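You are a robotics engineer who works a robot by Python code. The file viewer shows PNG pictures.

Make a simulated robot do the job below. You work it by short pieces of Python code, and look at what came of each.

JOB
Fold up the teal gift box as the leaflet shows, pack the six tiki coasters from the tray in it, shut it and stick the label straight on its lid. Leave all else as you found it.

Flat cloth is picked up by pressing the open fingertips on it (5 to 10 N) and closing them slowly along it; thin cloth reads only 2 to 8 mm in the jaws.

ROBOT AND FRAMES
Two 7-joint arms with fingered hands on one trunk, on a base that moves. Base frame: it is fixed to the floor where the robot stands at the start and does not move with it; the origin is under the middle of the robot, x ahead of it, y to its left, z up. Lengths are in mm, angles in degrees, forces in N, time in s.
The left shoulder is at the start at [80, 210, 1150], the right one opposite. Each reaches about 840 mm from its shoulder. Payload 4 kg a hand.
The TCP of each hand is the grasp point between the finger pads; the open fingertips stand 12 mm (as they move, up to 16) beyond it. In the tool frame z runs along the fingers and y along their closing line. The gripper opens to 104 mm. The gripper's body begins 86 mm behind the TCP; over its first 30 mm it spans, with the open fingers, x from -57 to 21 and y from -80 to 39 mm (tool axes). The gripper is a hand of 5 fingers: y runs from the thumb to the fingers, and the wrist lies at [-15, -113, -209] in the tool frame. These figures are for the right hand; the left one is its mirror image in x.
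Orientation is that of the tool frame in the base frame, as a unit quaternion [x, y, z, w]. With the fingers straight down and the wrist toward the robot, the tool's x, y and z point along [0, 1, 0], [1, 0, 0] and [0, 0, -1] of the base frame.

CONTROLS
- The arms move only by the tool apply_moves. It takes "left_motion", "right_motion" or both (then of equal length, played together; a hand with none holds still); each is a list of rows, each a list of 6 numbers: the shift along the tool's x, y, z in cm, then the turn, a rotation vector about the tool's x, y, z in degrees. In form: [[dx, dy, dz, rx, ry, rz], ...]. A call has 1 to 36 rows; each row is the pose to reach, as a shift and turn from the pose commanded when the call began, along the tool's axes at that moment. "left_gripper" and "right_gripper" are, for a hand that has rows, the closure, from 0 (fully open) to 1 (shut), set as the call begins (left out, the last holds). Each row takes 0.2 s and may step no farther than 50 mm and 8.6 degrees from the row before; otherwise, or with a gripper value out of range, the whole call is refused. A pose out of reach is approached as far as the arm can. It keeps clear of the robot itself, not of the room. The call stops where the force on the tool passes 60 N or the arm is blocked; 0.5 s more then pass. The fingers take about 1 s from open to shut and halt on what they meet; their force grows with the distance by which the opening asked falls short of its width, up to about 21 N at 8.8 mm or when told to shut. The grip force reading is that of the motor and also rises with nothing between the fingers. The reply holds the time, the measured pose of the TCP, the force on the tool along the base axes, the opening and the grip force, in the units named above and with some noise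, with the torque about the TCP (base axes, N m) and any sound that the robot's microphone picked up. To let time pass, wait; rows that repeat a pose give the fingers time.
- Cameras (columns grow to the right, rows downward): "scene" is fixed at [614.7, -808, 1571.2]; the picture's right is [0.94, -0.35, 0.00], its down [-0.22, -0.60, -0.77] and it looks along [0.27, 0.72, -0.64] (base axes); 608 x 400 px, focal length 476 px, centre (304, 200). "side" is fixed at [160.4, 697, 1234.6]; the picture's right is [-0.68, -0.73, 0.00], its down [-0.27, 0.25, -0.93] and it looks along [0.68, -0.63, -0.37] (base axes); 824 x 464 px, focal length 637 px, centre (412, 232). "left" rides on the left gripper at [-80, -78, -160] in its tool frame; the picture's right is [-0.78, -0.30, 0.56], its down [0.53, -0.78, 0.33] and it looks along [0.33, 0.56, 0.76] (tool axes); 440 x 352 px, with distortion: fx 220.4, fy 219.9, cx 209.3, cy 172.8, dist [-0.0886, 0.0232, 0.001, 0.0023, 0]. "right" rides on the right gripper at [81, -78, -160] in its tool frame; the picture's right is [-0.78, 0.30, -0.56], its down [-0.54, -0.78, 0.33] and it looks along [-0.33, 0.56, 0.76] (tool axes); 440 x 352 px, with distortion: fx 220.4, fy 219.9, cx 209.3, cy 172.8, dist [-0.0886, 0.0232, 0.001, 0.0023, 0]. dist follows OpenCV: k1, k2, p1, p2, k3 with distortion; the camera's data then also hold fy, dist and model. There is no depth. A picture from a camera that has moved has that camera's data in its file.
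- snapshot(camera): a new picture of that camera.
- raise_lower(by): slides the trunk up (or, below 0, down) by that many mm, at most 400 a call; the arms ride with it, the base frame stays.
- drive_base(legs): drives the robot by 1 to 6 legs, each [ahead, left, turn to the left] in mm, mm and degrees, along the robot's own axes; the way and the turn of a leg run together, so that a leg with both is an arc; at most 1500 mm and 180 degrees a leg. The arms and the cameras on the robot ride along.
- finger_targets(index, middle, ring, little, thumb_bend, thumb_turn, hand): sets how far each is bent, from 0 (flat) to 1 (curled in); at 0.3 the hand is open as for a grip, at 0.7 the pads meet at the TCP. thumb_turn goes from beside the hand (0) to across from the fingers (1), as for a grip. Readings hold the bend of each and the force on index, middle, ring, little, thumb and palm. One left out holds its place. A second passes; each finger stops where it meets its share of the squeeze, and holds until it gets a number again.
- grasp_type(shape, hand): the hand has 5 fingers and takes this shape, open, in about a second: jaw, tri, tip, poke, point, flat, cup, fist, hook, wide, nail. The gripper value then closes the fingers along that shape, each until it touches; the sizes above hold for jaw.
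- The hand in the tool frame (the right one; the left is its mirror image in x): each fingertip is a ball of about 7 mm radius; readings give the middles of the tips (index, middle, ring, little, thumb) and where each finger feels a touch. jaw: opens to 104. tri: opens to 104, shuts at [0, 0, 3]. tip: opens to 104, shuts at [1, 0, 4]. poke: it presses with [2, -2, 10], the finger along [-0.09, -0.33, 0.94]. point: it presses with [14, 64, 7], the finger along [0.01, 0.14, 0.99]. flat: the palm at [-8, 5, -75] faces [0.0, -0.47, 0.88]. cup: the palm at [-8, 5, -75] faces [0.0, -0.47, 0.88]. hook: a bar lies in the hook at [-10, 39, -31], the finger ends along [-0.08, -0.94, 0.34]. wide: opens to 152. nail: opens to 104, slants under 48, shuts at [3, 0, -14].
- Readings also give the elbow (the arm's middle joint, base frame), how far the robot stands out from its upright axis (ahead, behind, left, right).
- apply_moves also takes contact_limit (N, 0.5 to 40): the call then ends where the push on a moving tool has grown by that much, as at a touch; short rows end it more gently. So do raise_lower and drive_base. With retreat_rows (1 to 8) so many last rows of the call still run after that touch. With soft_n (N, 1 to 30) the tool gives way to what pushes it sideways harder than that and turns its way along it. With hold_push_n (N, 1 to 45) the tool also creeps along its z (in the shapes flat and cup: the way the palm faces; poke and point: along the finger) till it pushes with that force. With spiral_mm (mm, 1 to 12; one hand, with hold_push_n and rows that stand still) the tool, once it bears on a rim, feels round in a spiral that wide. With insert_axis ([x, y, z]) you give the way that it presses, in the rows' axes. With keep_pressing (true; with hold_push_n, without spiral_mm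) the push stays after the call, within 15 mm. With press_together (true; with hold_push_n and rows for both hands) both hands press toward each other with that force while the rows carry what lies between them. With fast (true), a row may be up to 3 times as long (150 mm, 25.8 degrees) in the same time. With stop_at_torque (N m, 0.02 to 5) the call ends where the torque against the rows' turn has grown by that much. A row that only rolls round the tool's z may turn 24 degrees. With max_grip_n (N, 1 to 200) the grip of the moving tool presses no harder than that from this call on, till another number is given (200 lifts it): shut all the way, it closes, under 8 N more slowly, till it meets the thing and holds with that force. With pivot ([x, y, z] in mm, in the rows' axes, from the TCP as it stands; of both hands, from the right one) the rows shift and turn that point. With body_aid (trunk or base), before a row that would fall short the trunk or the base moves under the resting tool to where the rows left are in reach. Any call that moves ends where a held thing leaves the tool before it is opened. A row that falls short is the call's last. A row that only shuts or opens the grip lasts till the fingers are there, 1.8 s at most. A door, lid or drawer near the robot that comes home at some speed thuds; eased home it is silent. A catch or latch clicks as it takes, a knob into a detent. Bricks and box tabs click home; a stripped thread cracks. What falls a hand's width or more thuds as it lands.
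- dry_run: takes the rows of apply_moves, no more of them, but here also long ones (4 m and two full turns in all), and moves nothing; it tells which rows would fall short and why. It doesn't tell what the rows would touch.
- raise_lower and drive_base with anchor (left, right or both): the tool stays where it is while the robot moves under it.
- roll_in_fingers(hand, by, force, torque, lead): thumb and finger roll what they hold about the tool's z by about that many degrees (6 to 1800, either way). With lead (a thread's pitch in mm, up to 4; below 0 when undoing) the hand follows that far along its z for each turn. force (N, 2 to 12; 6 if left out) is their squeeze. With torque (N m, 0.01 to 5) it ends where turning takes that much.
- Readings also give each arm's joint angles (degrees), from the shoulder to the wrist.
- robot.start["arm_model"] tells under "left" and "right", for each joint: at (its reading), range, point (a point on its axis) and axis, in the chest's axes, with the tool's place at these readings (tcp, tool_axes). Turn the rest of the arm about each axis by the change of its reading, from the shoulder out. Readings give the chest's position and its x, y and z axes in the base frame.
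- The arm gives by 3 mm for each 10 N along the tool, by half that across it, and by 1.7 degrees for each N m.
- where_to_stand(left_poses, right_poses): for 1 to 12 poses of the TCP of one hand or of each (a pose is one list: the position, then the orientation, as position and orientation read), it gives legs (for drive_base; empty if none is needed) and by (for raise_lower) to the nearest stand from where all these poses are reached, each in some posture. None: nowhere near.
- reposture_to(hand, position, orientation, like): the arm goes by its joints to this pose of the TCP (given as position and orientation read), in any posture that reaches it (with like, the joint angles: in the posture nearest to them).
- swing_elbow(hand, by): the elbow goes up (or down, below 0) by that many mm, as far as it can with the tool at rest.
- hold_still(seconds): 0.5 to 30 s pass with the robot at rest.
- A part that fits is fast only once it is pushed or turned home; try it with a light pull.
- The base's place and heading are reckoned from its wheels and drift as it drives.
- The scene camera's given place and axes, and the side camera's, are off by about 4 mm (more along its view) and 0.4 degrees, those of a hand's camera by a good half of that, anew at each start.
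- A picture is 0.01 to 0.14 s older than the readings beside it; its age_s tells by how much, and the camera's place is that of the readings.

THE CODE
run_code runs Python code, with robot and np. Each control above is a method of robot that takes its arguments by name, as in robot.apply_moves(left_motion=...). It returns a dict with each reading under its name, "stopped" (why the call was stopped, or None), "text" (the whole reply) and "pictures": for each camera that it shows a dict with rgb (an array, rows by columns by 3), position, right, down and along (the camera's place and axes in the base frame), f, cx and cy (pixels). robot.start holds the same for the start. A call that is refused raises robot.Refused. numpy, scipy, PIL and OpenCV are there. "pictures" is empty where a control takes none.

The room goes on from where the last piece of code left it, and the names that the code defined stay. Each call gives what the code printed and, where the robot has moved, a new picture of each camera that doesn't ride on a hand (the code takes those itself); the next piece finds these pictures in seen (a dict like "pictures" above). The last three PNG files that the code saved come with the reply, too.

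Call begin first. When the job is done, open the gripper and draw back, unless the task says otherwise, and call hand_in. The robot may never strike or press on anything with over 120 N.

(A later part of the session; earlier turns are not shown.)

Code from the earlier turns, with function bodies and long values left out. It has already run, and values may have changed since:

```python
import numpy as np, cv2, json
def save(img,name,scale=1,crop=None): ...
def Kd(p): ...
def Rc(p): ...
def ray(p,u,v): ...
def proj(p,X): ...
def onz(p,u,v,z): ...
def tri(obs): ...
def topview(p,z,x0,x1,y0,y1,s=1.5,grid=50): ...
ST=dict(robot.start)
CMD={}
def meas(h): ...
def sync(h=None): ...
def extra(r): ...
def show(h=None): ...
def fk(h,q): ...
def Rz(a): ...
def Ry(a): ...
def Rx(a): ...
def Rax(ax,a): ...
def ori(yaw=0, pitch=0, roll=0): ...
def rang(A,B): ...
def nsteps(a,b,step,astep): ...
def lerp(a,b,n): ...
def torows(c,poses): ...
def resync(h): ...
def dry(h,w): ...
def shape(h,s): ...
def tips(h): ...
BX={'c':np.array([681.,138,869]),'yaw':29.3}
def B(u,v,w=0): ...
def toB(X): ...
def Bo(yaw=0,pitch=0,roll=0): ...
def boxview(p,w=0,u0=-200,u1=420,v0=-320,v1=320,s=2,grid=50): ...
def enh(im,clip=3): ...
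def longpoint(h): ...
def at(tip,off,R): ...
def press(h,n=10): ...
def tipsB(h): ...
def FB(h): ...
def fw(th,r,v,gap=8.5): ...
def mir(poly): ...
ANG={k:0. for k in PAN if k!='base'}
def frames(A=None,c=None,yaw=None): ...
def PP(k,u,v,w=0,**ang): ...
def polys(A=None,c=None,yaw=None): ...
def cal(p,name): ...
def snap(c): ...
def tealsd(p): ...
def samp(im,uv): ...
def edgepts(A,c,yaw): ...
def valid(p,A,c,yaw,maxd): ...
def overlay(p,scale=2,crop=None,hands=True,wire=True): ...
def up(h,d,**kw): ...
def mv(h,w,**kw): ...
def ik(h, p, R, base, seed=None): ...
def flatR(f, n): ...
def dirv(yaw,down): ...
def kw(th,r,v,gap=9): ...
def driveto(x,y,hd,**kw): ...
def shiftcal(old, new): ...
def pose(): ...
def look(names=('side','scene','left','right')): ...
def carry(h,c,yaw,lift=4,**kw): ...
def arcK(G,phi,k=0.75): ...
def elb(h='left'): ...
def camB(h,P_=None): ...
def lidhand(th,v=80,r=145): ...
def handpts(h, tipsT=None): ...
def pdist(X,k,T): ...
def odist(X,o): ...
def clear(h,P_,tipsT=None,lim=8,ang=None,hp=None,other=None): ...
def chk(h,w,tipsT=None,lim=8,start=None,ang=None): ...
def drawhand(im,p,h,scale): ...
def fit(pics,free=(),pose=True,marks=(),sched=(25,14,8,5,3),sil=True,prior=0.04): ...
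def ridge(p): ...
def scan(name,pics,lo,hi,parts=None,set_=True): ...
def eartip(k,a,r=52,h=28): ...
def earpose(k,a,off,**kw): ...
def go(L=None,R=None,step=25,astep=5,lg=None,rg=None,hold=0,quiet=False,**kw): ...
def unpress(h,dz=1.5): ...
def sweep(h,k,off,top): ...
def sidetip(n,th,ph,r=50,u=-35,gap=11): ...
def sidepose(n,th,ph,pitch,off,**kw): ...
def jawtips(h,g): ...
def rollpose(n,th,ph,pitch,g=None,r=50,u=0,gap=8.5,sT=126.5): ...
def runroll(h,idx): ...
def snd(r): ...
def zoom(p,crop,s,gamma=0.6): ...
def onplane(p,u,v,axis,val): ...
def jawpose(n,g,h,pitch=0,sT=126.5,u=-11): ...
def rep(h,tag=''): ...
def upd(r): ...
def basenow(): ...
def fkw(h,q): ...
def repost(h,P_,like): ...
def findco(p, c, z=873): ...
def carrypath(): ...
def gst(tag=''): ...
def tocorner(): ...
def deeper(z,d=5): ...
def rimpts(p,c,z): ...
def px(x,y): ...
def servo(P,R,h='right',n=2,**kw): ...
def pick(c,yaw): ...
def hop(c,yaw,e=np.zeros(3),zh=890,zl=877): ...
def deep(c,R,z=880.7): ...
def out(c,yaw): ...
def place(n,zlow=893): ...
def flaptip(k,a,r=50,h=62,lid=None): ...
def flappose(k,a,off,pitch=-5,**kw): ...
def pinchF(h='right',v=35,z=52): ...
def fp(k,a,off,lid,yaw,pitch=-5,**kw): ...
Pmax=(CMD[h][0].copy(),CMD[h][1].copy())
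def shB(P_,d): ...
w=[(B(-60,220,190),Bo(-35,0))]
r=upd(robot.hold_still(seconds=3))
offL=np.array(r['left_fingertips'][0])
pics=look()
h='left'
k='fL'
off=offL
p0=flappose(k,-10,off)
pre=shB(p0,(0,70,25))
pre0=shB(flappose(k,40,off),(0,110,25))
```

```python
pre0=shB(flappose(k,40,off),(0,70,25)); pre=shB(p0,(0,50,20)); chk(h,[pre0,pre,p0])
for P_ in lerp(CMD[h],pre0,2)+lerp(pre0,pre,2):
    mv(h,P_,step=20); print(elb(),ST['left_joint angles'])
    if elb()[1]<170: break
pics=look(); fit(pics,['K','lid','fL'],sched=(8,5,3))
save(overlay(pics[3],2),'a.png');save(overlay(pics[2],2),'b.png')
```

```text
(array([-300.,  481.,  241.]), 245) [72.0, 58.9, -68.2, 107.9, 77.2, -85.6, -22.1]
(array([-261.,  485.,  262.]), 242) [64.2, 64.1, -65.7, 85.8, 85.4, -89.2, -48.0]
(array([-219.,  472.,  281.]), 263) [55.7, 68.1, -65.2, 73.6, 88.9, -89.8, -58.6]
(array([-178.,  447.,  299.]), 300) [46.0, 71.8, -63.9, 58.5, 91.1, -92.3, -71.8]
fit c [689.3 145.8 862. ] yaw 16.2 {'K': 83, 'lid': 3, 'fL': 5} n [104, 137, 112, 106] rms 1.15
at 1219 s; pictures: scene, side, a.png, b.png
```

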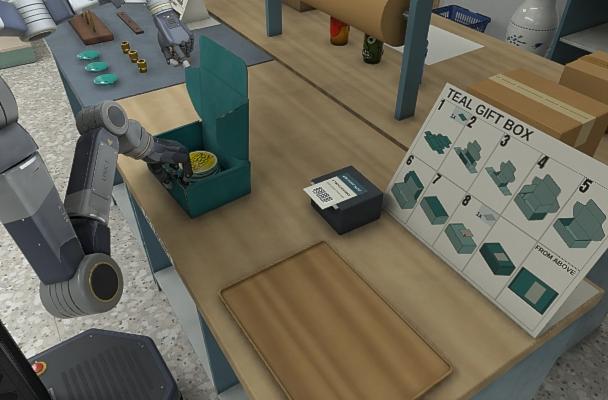

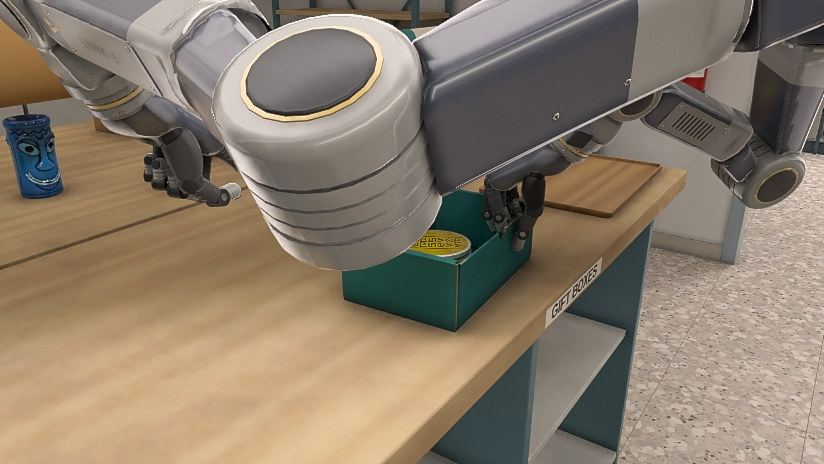

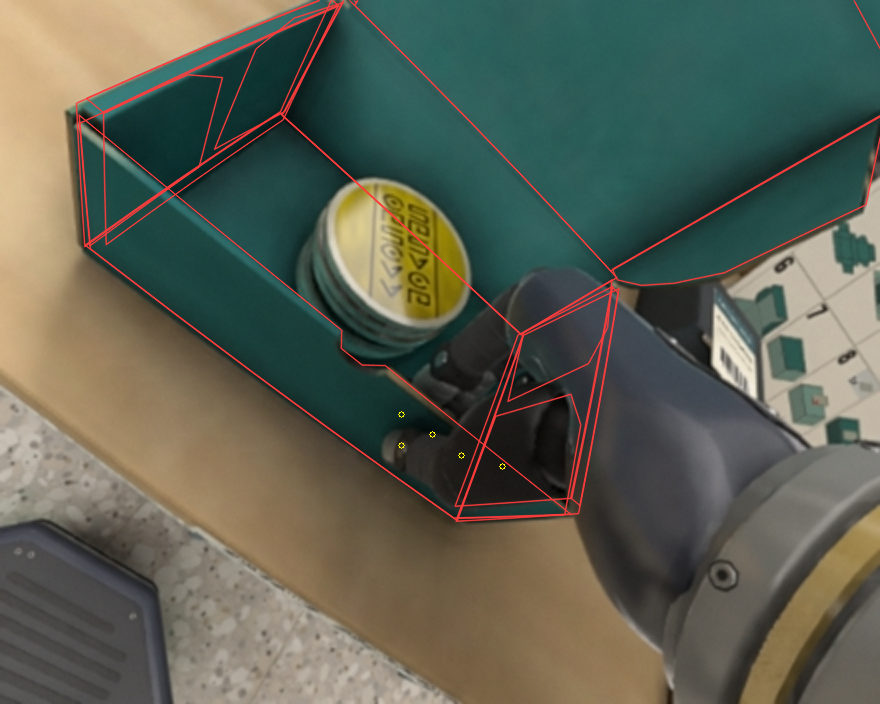

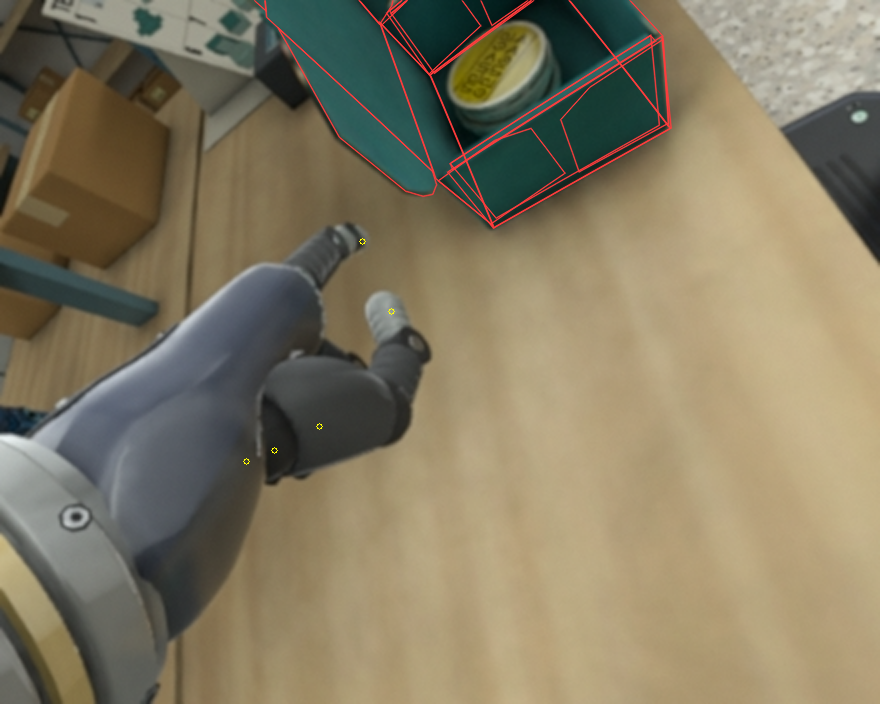

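```python
ANG.update(K=85,lid=1); fit(pics[:2],[],sched=(5,3))
mv(h,flappose(k,-10,off),step=10,hold=1)
ANG.update(K=90)
for aa in (((5,-4,80),(15,4,76),(28,12,68)),((45,14,62),(60,14,58)),((75,12,52),(90,8,45))):
    w=[fp(k,a,off,l,y,h=66) for a,l,y in aa]
    r=mv(h,w,step=6,astep=3,hold=3)
    print(aa[-1],toB(flaptip(k,aa[-1][0],lid=aa[-1][1],h=66)),tipsB(h)[0],FB(h),r[h+'_finger forces'],FB('right'))
    if r['stopped'] or np.linalg.norm(FB(h))>7: break
pics=look(); ANG.update(fL=80,lid=8); fit(pics,['lid','fL'],pose=False,sched=(25,14,8,5,3)); scan('fL',[pics[2],pics[3]],50,120,set_=False)
save(overlay(pics[3],2),'a.png');save(overlay(pics[2],2),'c.png')
```

```text
fit c [691.1 148.6 862. ] yaw 17.2 {} n [104, 139] rms 0.87
(28, 12, 68) [ 49.9 157.6 144.8] [ 50.1 159.  141. ] [1.3 0.2 0.6] [2.0, 0.0, 0.0, 0.0, 0.1, 0.0] [-1.1  0.3  9. ]
(60, 14, 58) [ 24.5 143.7 138.1] [ 28.1 141.7 139.7] [ 1.7  2.1 -0.4] [1.8, 0.0, 0.0, 0.0, 0.0, 0.1] [-1.4  0.1  9. ]
(90, 8, 45) [ 17.8 121.  141.4] [ 25.8 122.5 144.3] [ 0.4  1.8 -0.1] [1.3, 0.1, 0.1, 0.0, 0.1, 0.0] [-0.2  0.5  9.7]
fit c [691.1 148.6 862. ] yaw 17.2 {'lid': 4, 'fL': 81} n [52, 133, 78, 50] rms 0.94
fL best 81.0 [('left', 81, 1.4), ('right', 119, 0.3)]
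at 1231 s; pictures: scene, side, a.png, c.png
```

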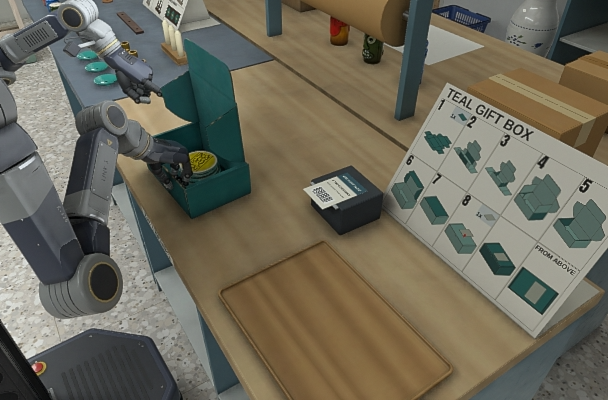

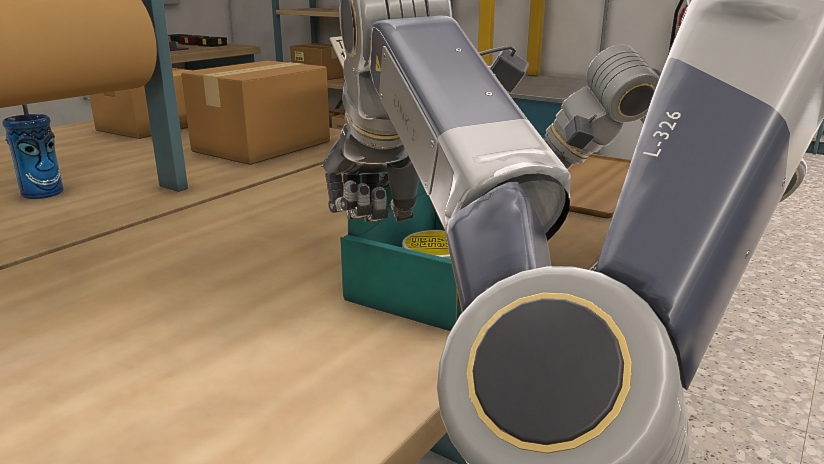

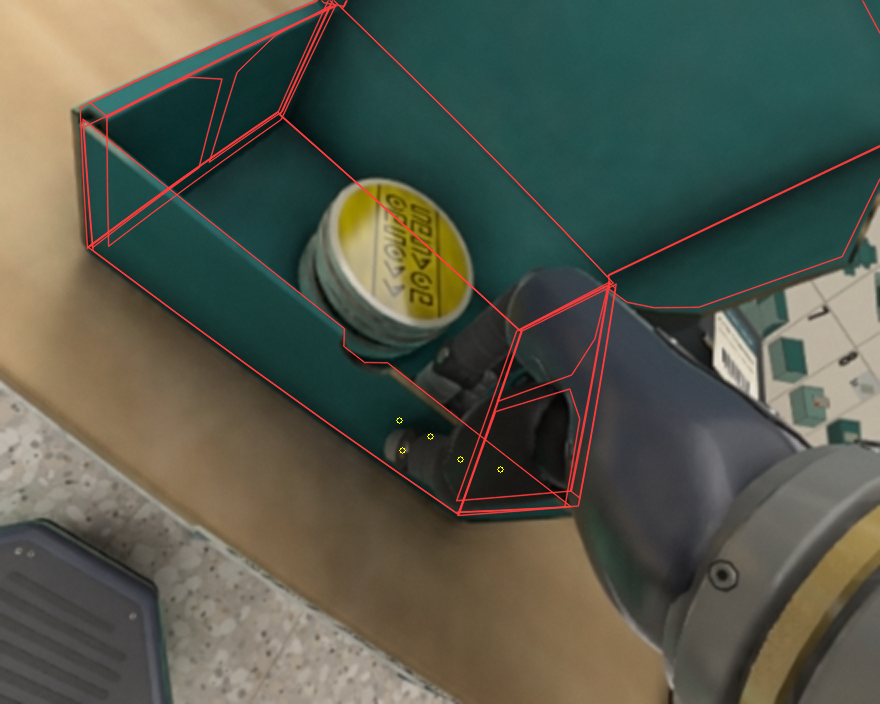

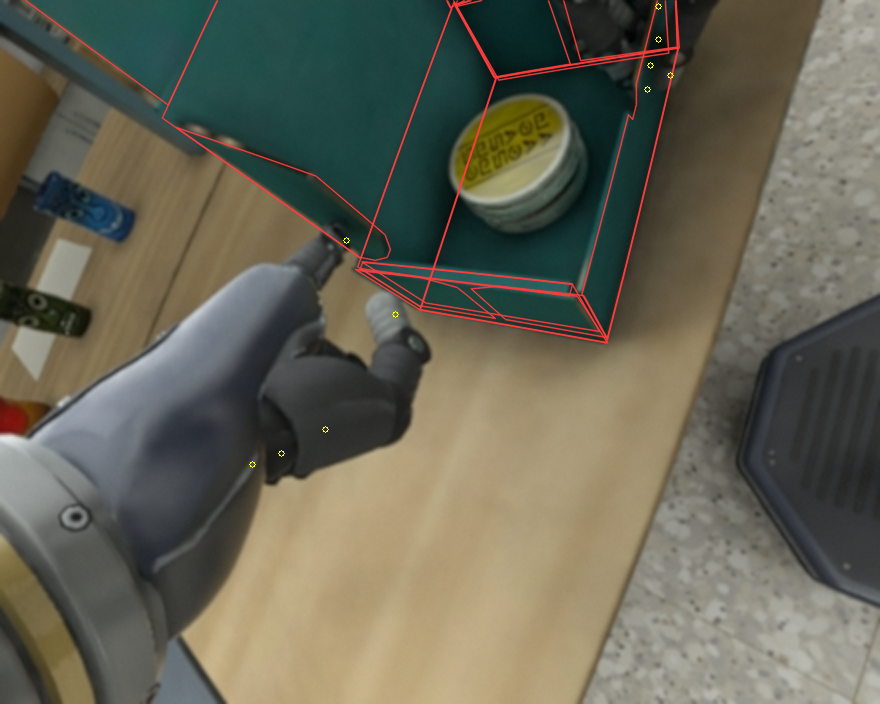

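```python
print(ST['left_fingertips'][0])
for tp,y in (((28,110,152),42),((30,98,157),40),((38,83,163),36)):
    r=mv(h,at(B(*tp),off,Bo(-y,-5)),step=6,astep=3,hold=2); print(tp,tipsB(h)[0],FB(h),r[h+'_finger forces'][0])
pics=look(); ANG.update(fL=125,lid=-8); fit(pics,['lid','fL'],pose=False,sched=(14,8,5,3)); scan('fL',[pics[2]],100,150,set_=False)
save(overlay(pics[2],2),'a.png')
PmaxL=(CMD[h][0].copy(),CMD[h][1].copy())
mv(h,[shB(PmaxL,(-12,25,0)),shB(PmaxL,(-20,60,0))],step=6,hold=3)
pics=look(); ANG.update(fL=92,lid=0,K=86); fit(pics,['K','lid'],pose=False,sched=(14,8,5,3)); scan('fL',[pics[2]],70,120)
save(overlay(pics[2],2),'b.png'); print(elb())
```

```text
[-5.1, 100.8, -29.6]
(28, 110, 152) [ 28.6 109.2 151.6] [-0.2  1.2 -0.2] 2.3
(30, 98, 157) [ 29.2  94.5 158.2] [ 0.   2.  -0.6] 2.3
(38, 83, 163) [ 40.3  84.8 164.9] [-1.2  1.9  0. ] 1.4
fit c [691.1 148.6 862. ] yaw 17.2 {'lid': -8, 'fL': 126} n [52, 127, 94, 43] rms 1.14
fL best 126.0 [('left', 126, 1.0)]
fit c [691.1 148.6 862. ] yaw 17.2 {'K': 89, 'lid': 0} n [88, 130, 92, 69] rms 0.92
fL best 92.0 [('left', 92, 1.5)]
(array([-300.,  458.,  207.]), 283)
at 1240 s; pictures: scene, side, a.png, b.png
```

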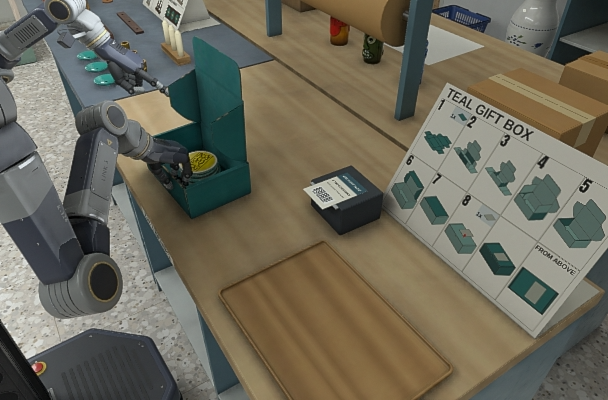

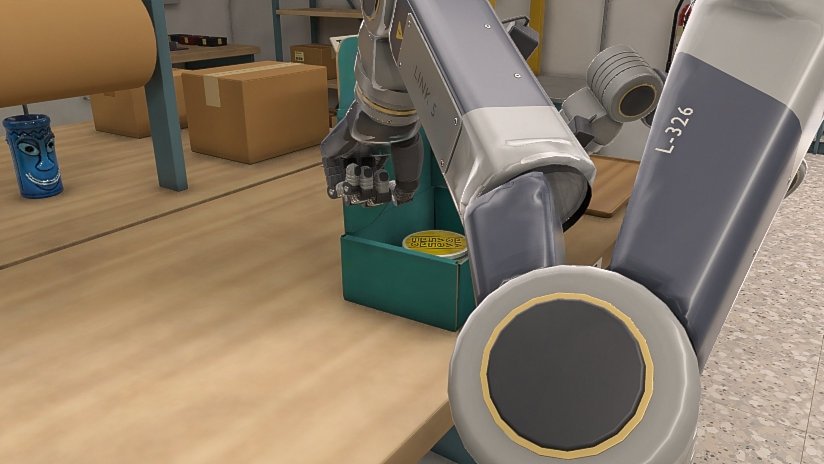

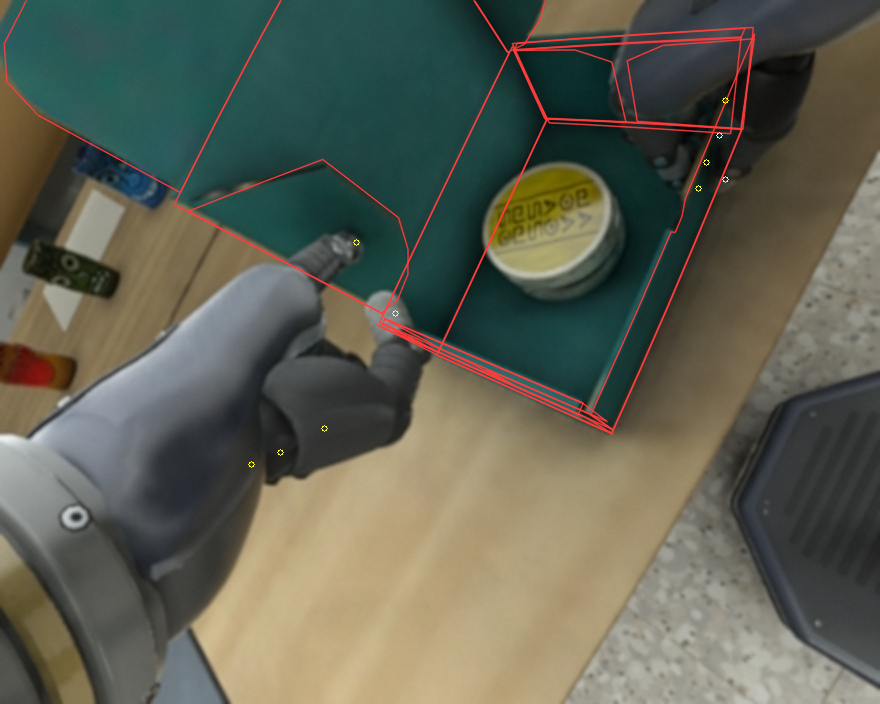

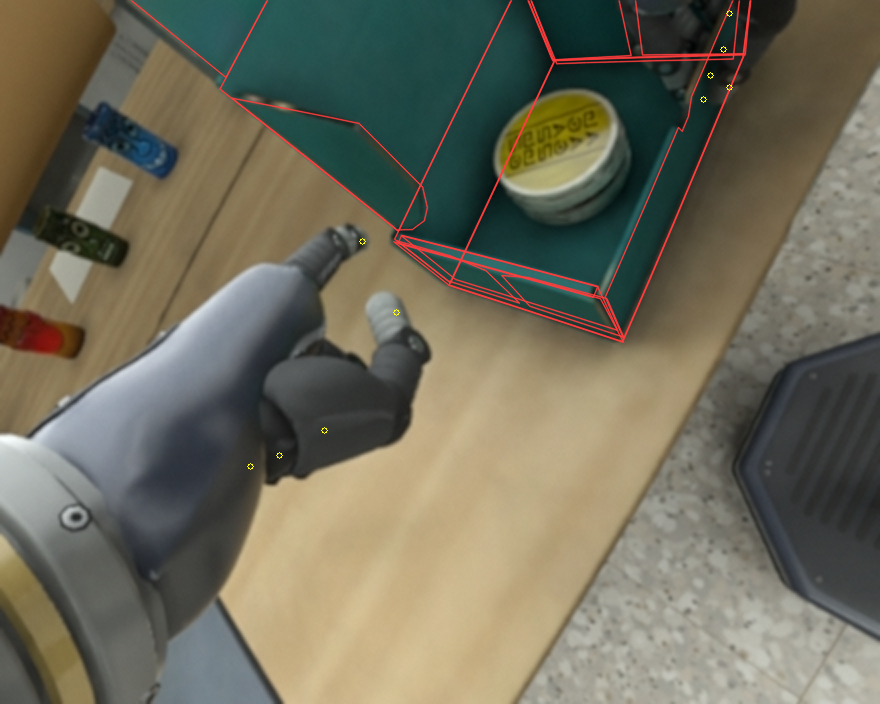

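```python
mv(h,[shB(PmaxL,(-12,25,0)),PmaxL,shB(PmaxL,(2,-2.5,0))],step=6,hold=3); print(tipsB(h)[0],FB(h))
mv(h,[shB(PmaxL,(-12,25,0)),shB(PmaxL,(-20,60,0))],step=6,hold=3)
pics=look(); scan('fL',[pics[2]],70,120)
unpress('right'); mv('right',CMD['right'],rg=0.55,hold=4); up('right',85,step=15)
w=[(B(-90,-200,200),Bo(35,0))]; chk('right',w); mv('right',w,step=25)
upd(robot.finger_targets(index=0,middle=1,ring=1,little=1,thumb_bend=1,thumb_turn=0.8,hand='right')); upd(robot.hold_still(seconds=1))
upd(robot.finger_targets(index=0,hand='right')); r=upd(robot.hold_still(seconds=3)); offR=np.array(r['right_fingertips'][0]); print(r['right_bend'],offR)
pics=look(); fit(pics[:2],['K','lid','T'],sched=(8,5,3))
for yw in (-15,-25,-35):
  for pt in (30,40):
    P_=at(PP('lid',160.5+115,-45,12),offL,Bo(yw,pt)); print(yw,pt,clear('left',P_,lim=20),clear('left',P_,lim=10,ang={'T':112}).get('T'),dry('left',[shB(P_,(-90,30,0)),P_]).split('\n')[0][:160])
```

```text
[ 45.8  85.6 165.8] [-0.8  1.2  0.1]
fL best 92.0 [('left', 92, 0.7)]
[0.0, 1.0, 1.0, 1.0, 1.0, 0.85] [ 12.4  96.3 -25.1]
fit c [693.  150.7 862. ] yaw 18.0 {'K': 87, 'lid': -2, 'T': 1} n [92, 123] rms 0.71
-15 30 {'lid': (1, 'index3')} (-4, 'index1') every row is in reach
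-15 40 {'lid': (1, 'index3')} (6, 'index1') every row is in reach
-25 30 {'lid': (1, 'index3')} (-6, 'palm') every row is in reach
-25 40 {'lid': (1, 'index3')} (6, 'palm') every row is in reach
-35 30 {'lid': (1, 'index3')} (-12, 'palm') every row is in reach
-35 40 {'lid': (2, 'index3')} (5, 'palm') every row is in reach
at 1260 s; pictures: scene, side
```

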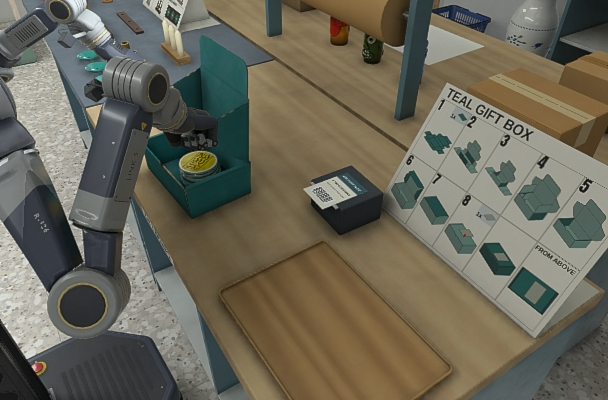

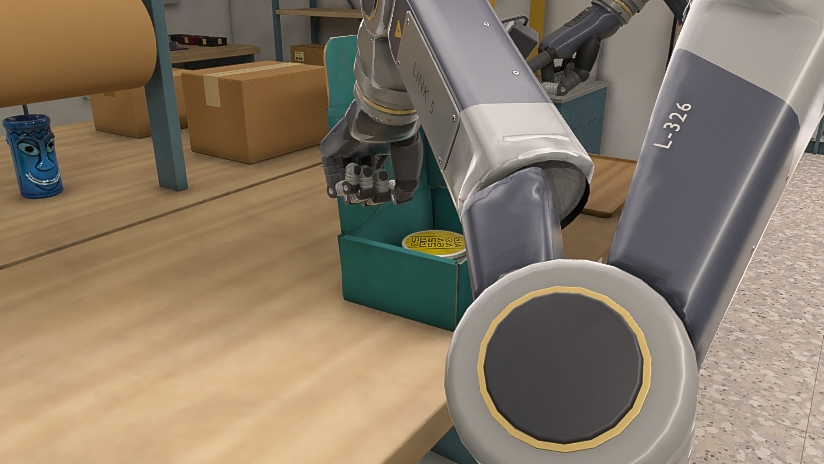

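```python
Pan=at(PP('lid',160.5+112,-45,12),offL,Bo(-28,40))
w=[shB(CMD['left'],(-70,20,20)),shB(Pan,(-115,130,0))]
chk('left',w); 
for x in w:
    mv('left',x,step=20); print(elb(),ST['left_joint angles'])
print(camB('left'))
mv('left',CMD['left'],hold=2)
pics=look(); fit(pics,['K','lid','T'],sched=(8,5,3)); scan('fL',[pics[2],pics[3]],70,120,set_=False); scan('fR',[pics[2],pics[3]],70,120,set_=False)
save(overlay(pics[2],2),'a.png'); save(zoom(pics[2],(0,0,440,352),2),'b.png'); save(overlay(pics[3],2),'c.png')
```

```text
(array([-355.,  471.,  205.]), 273) [86.0, 50.1, -77.4, 136.7, 64.8, -93.8, 3.4]
(array([-455.,    5.,  242.]), 707) [73.9, -54.2, -26.5, 129.9, 57.1, -76.9, -97.8]
[-262.8  129.6  188.9]
fit c [690.5 146.9 862. ] yaw 16.9 {'K': 83, 'lid': 2, 'T': 0} n [172, 136, 77, 199] rms 1.10
fL best 108.0 [('left', 108, 0.5), ('right', 119, 0.3)]
fR best 97.0 [('left', 95, 0.6), ('right', 97, 2.0)]
at 1266 s; pictures: scene, side, a.png, b.png, c.png
```

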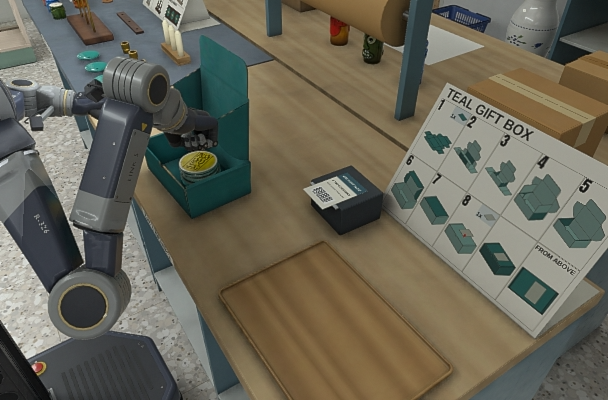

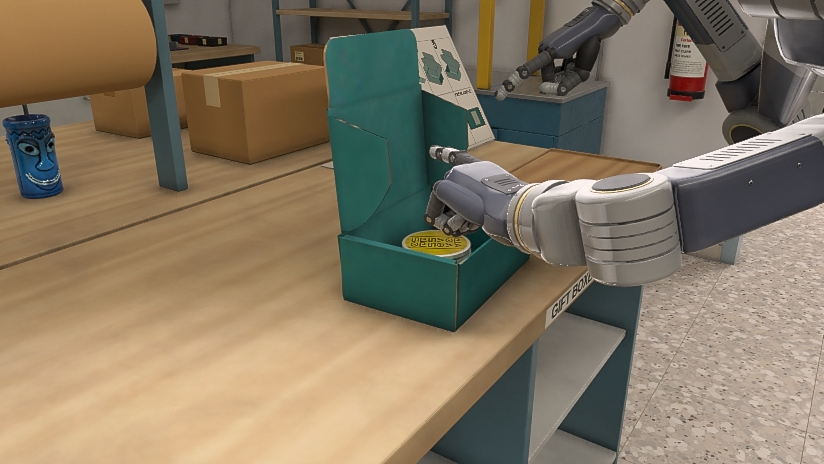

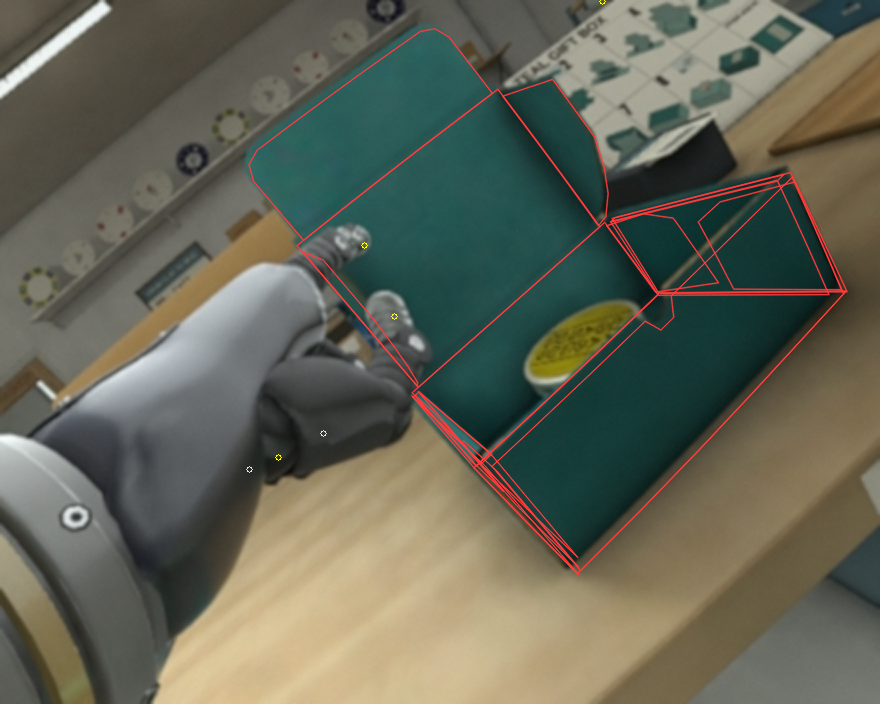

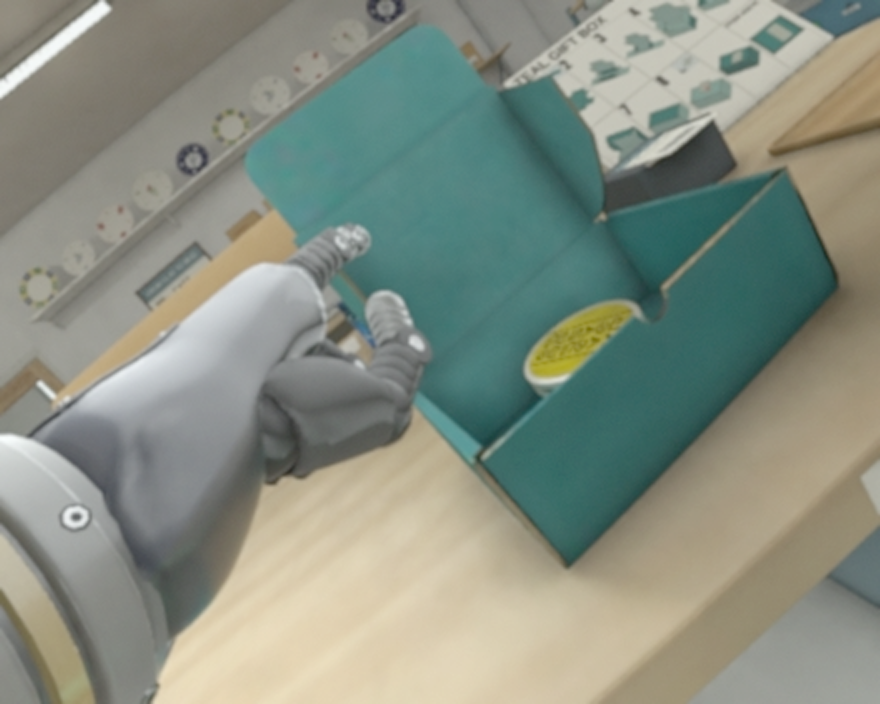

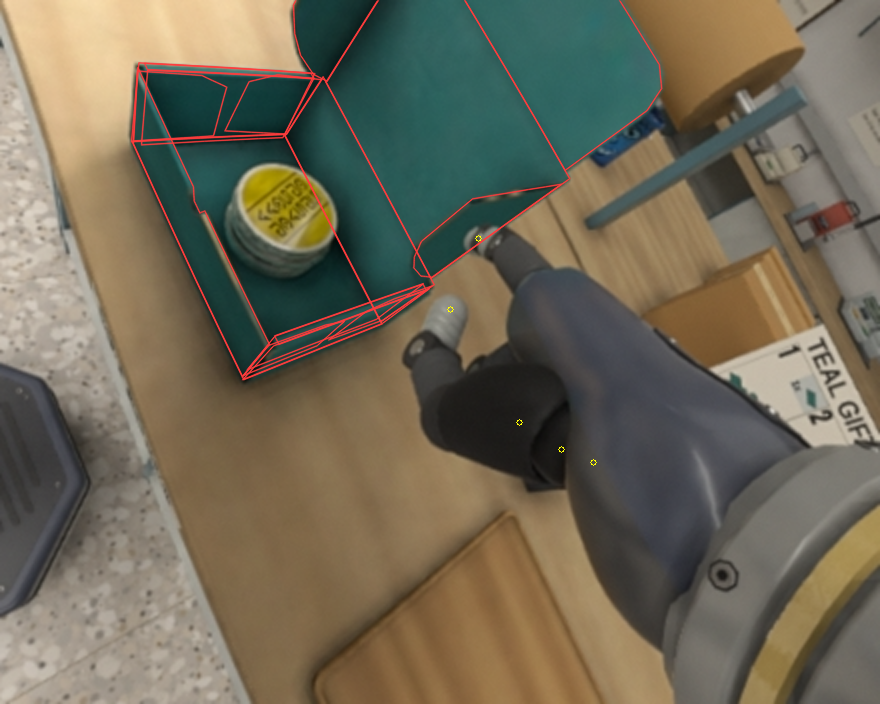

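```python
fit(pics[:2],['K','lid','T'],sched=(5,3)); scan('fL',[pics[0],pics[1]],70,120,set_=False)
Pan=at(PP('lid',160.5+112,-45,13),offL,Bo(-28,40))
def tuckpose(a,off,r=58,v=-72,yaw=84,pitch=-5,**A):
    return at(PP('T',309+r,v,-3-np.interp(a,[0,90],[9,12]),T=a,**A),off,Bo(yaw,pitch))
for a in (-10,0,30,60,90,112):
    P_=tuckpose(a,offR); print(a,toB(P_[0]+P_[1]@offR),clear('right',P_,ang={'T':a},lim=25,other=Pan))
pre=shB(tuckpose(-12,offR),(0,-70,20)); pre0=shB(pre,(-90,-30,-20))
chk('right',[pre0,pre,tuckpose(-12,offR)])
print(dry('right',[pre0,pre]+[tuckpose(a,offR) for a in (-12,30,60,90,112)]).split('\n')[0])
chk('left',[shB(Pan,(-60,30,0)),shB(Pan,(-12,5,0))])
save(overlay(pics[0],3,crop=(280,0,620,340)),'a.png')
```

```text
fit c [690.4 149.  862. ] yaw 17.0 {'K': 84, 'lid': 1, 'T': 1} n [174, 141] rms 0.67
fL best 96.0 [('side', 97, 1.3), ('scene', 92, 0.3)]
-10 [122.4 -72.  283.9] {'T': (-4, 'index2')}
0 [112.8 -72.  287.5] {'T': (-2, 'index2')}
30 [ 83.1 -72.  288.2] {'T': (2, 'index3')}
60 [ 56.8 -72.  274.3] {'T': (2, 'index3')}
90 [ 40.4 -72.  249.3] {'T': (3, 'index3')}
112 [ 37.5 -72.  226.7] {'T': (3, 'index3'), 'fR': (22, 'index3')}
every row is in reach
at 1266 s; pictures: scene, side, a.png
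```

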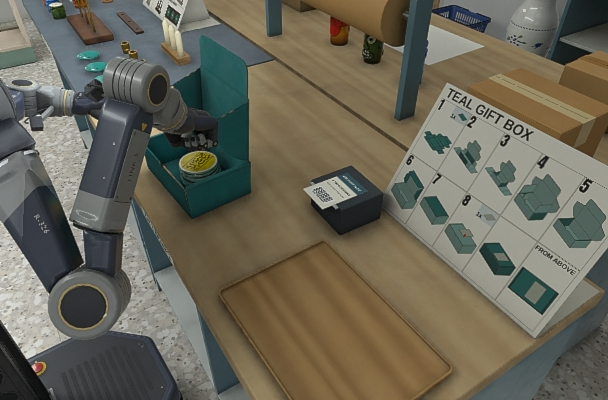

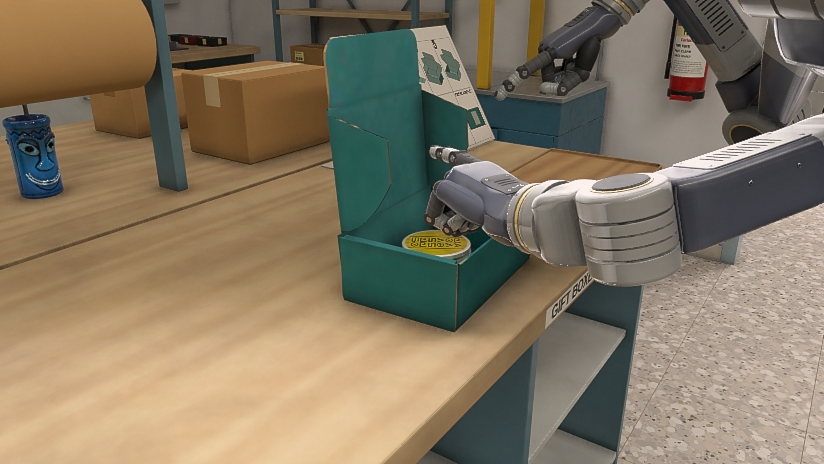

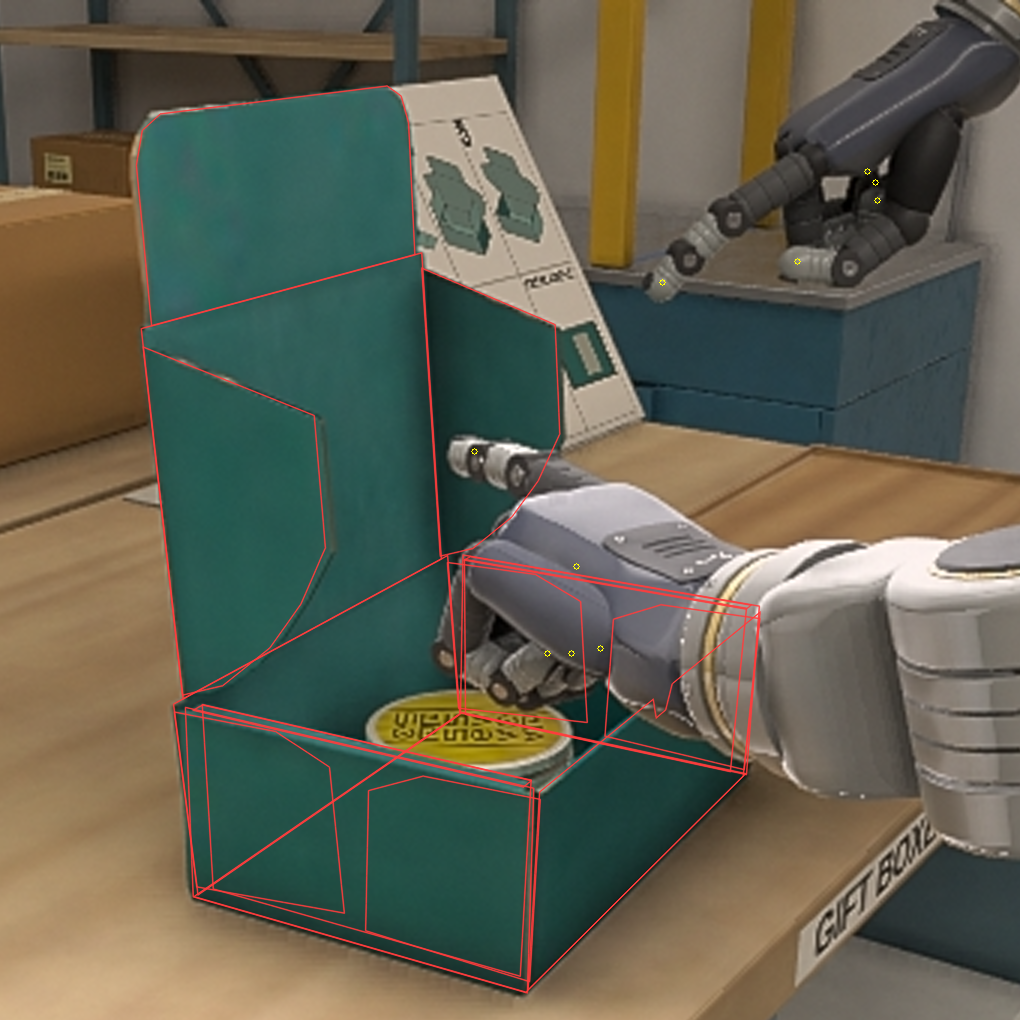

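```python
ANG['fL']=95
mv('right',[pre0,pre],step=20); mv('right',tuckpose(-14,offR),step=10,hold=2)
mv('left',[shB(Pan,(-60,30,0)),shB(Pan,(-20,8,0))],step=15); mv('left',shB(Pan,(-7,0,0)),step=3,hold=3)
print(tipsB('left')[0],FB('left'),ST['left_finger forces'],tipsB('right')[0],FB('right'),ST['left_joint angles'],ST['right_joint angles'])
pics=look(); fit(pics[:2],['K','lid','T'],sched=(5,3))
save(overlay(pics[0],3,crop=(280,0,620,340)),'a.png');save(overlay(pics[2],2),'b.png');save(overlay(pics[3],2),'c.png')
```

```text
[ 73.1 -43.2 195.2] [ 0.5 -0.1 -0.1] [0.0, 0.0, 0.0, 0.0, 0.0, 0.0] [127.8 -70.4 277.2] [-0.2  0.4 -0.1] [77.1, -52.4, -63.6, 110.4, 32.4, -45.6, -86.4] [30.9, 86.4, -61.7, 52.7, 98.4, -95.7, -61.2]
fit c [689.8 149.  862. ] yaw 16.8 {'K': 84, 'lid': 1, 'T': 2} n [214, 129] rms 0.66
at 1277 s; pictures: scene, side, a.png, b.png, c.png
```

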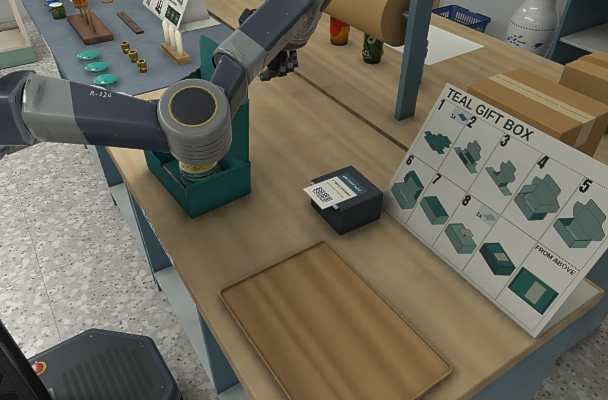

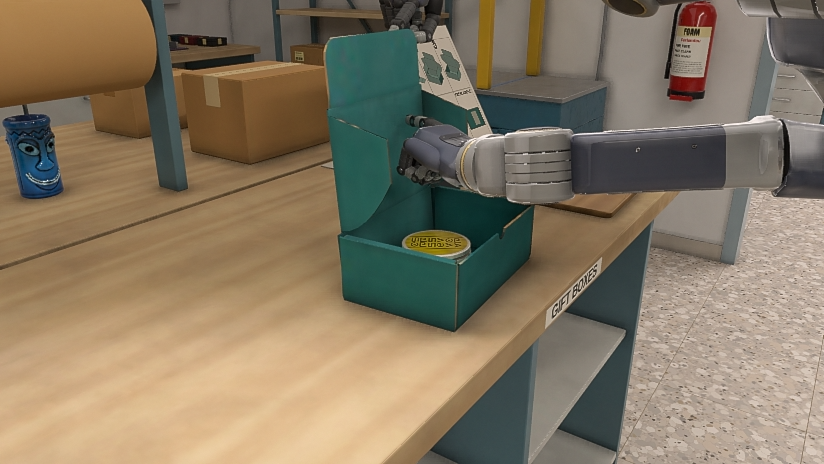

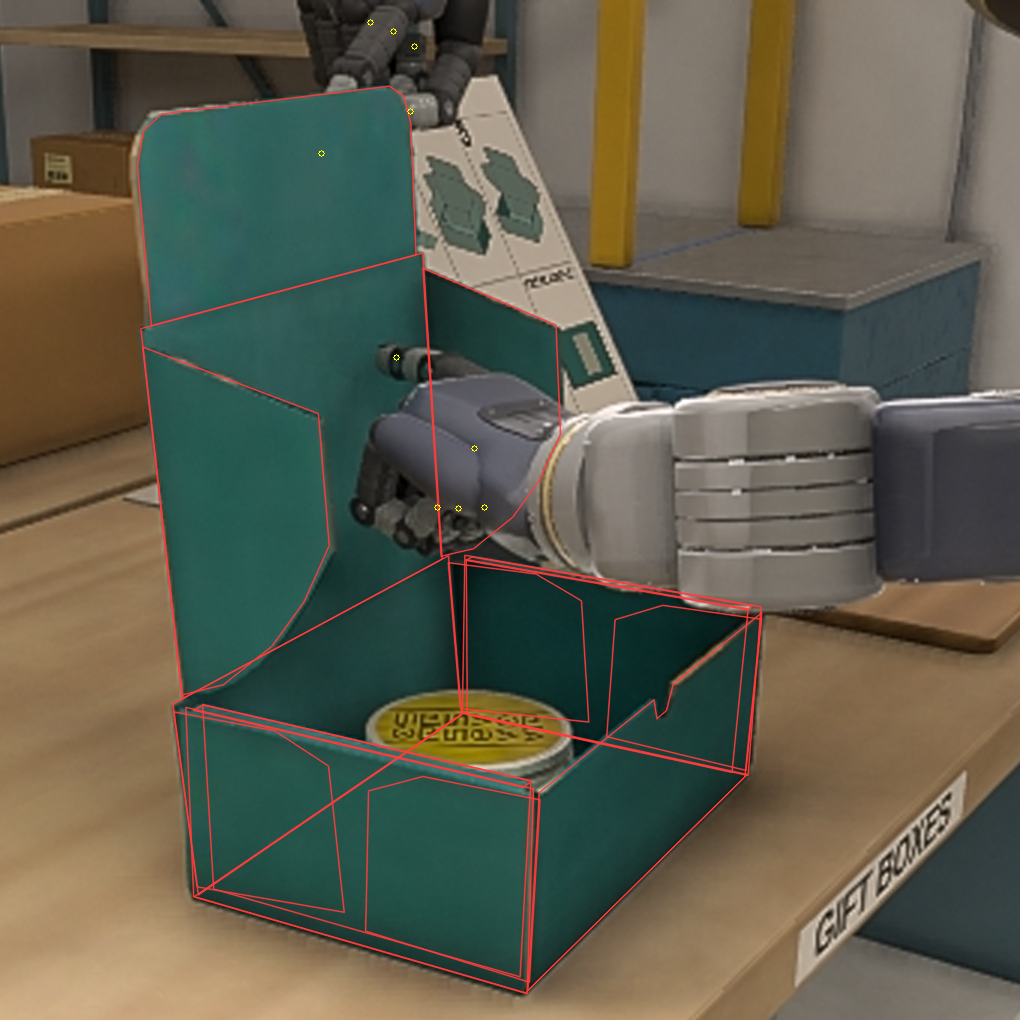

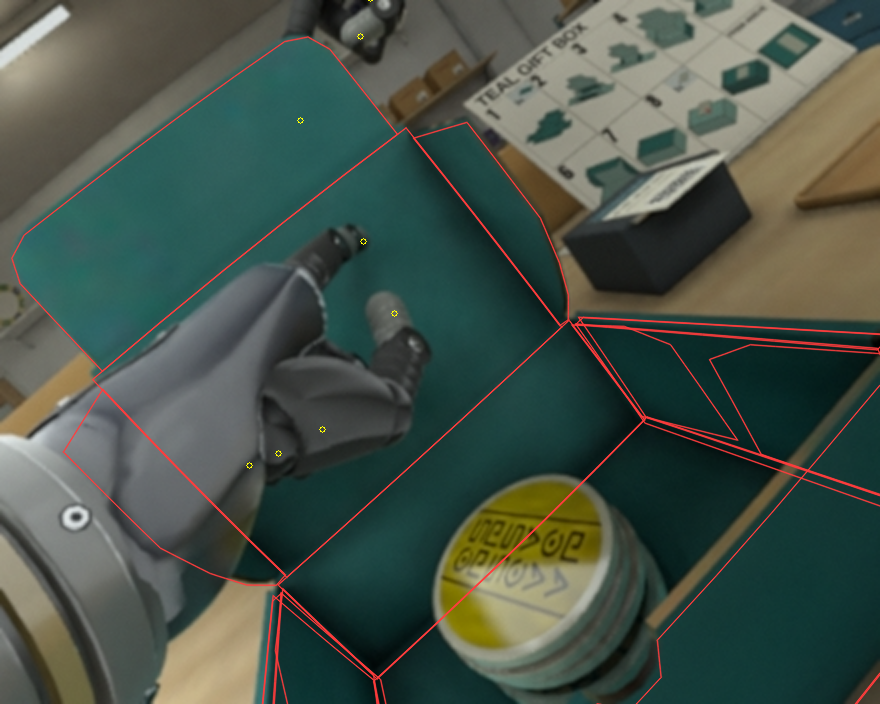

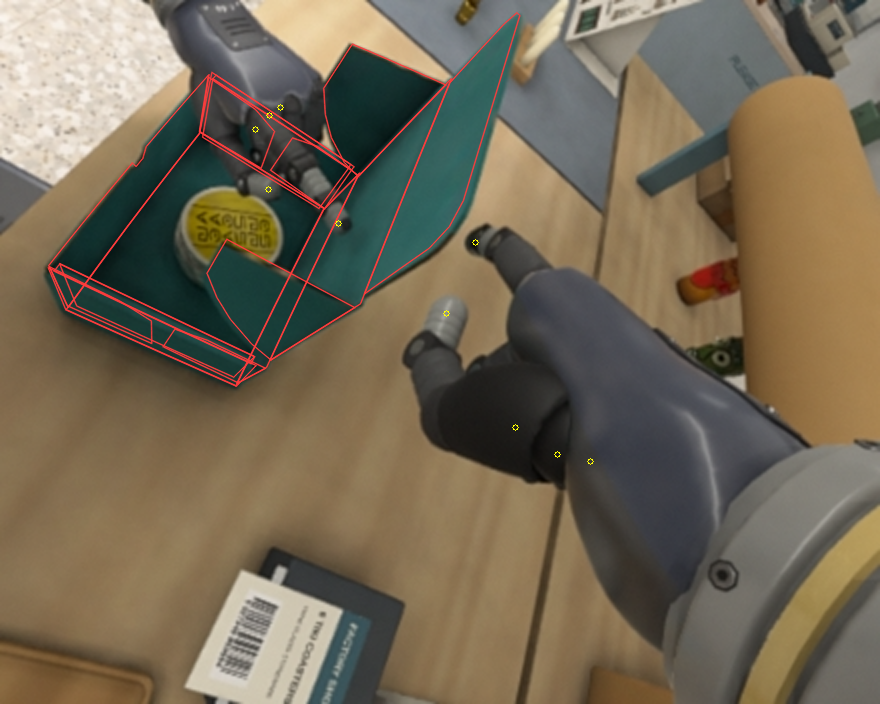

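```python
ANG.update(K=86,lid=3,T=0)
for aa in ((0,12,25),(40,55)):
    r=mv('right',[tuckpose(a,offR,r=55) for a in aa],step=5,astep=3,hold=3)
    print(aa[-1],tipsB('right')[0],FB('right'),ST['right_finger forces'][0],'L',tipsB('left')[0],FB('left'),ST['left_finger forces'][0])
    if r['stopped'] or np.linalg.norm(FB('left'))>7: break
pics=look(); ANG['T']=40; fit(pics[:2]+[pics[3]],['K','lid','T'],sched=(25,14,8,5,3))
save(overlay(pics[0],3,crop=(280,0,620,340)),'a.png');save(overlay(pics[3],2),'c.png')
```

```text
25 [ 78.8 -69.  285.6] [ 2.6 -0.5  0. ] 2.1 L [ 72.5 -43.2 197.9] [-4.   0.7 -1.1] 2.6
55 [ 50.8 -71.4 271.7] [3.8 0.9 3.9] 4.5 L [ 72.  -46.  195.1] [-6.   0.1 -1.3] 6.0
fit c [712.1 156.3 862. ] yaw 14.2 {'K': 84, 'lid': 19, 'T': 22} n [211, 94, 152] rms 0.95
at 1283 s; pictures: scene, side, a.png, c.png
```

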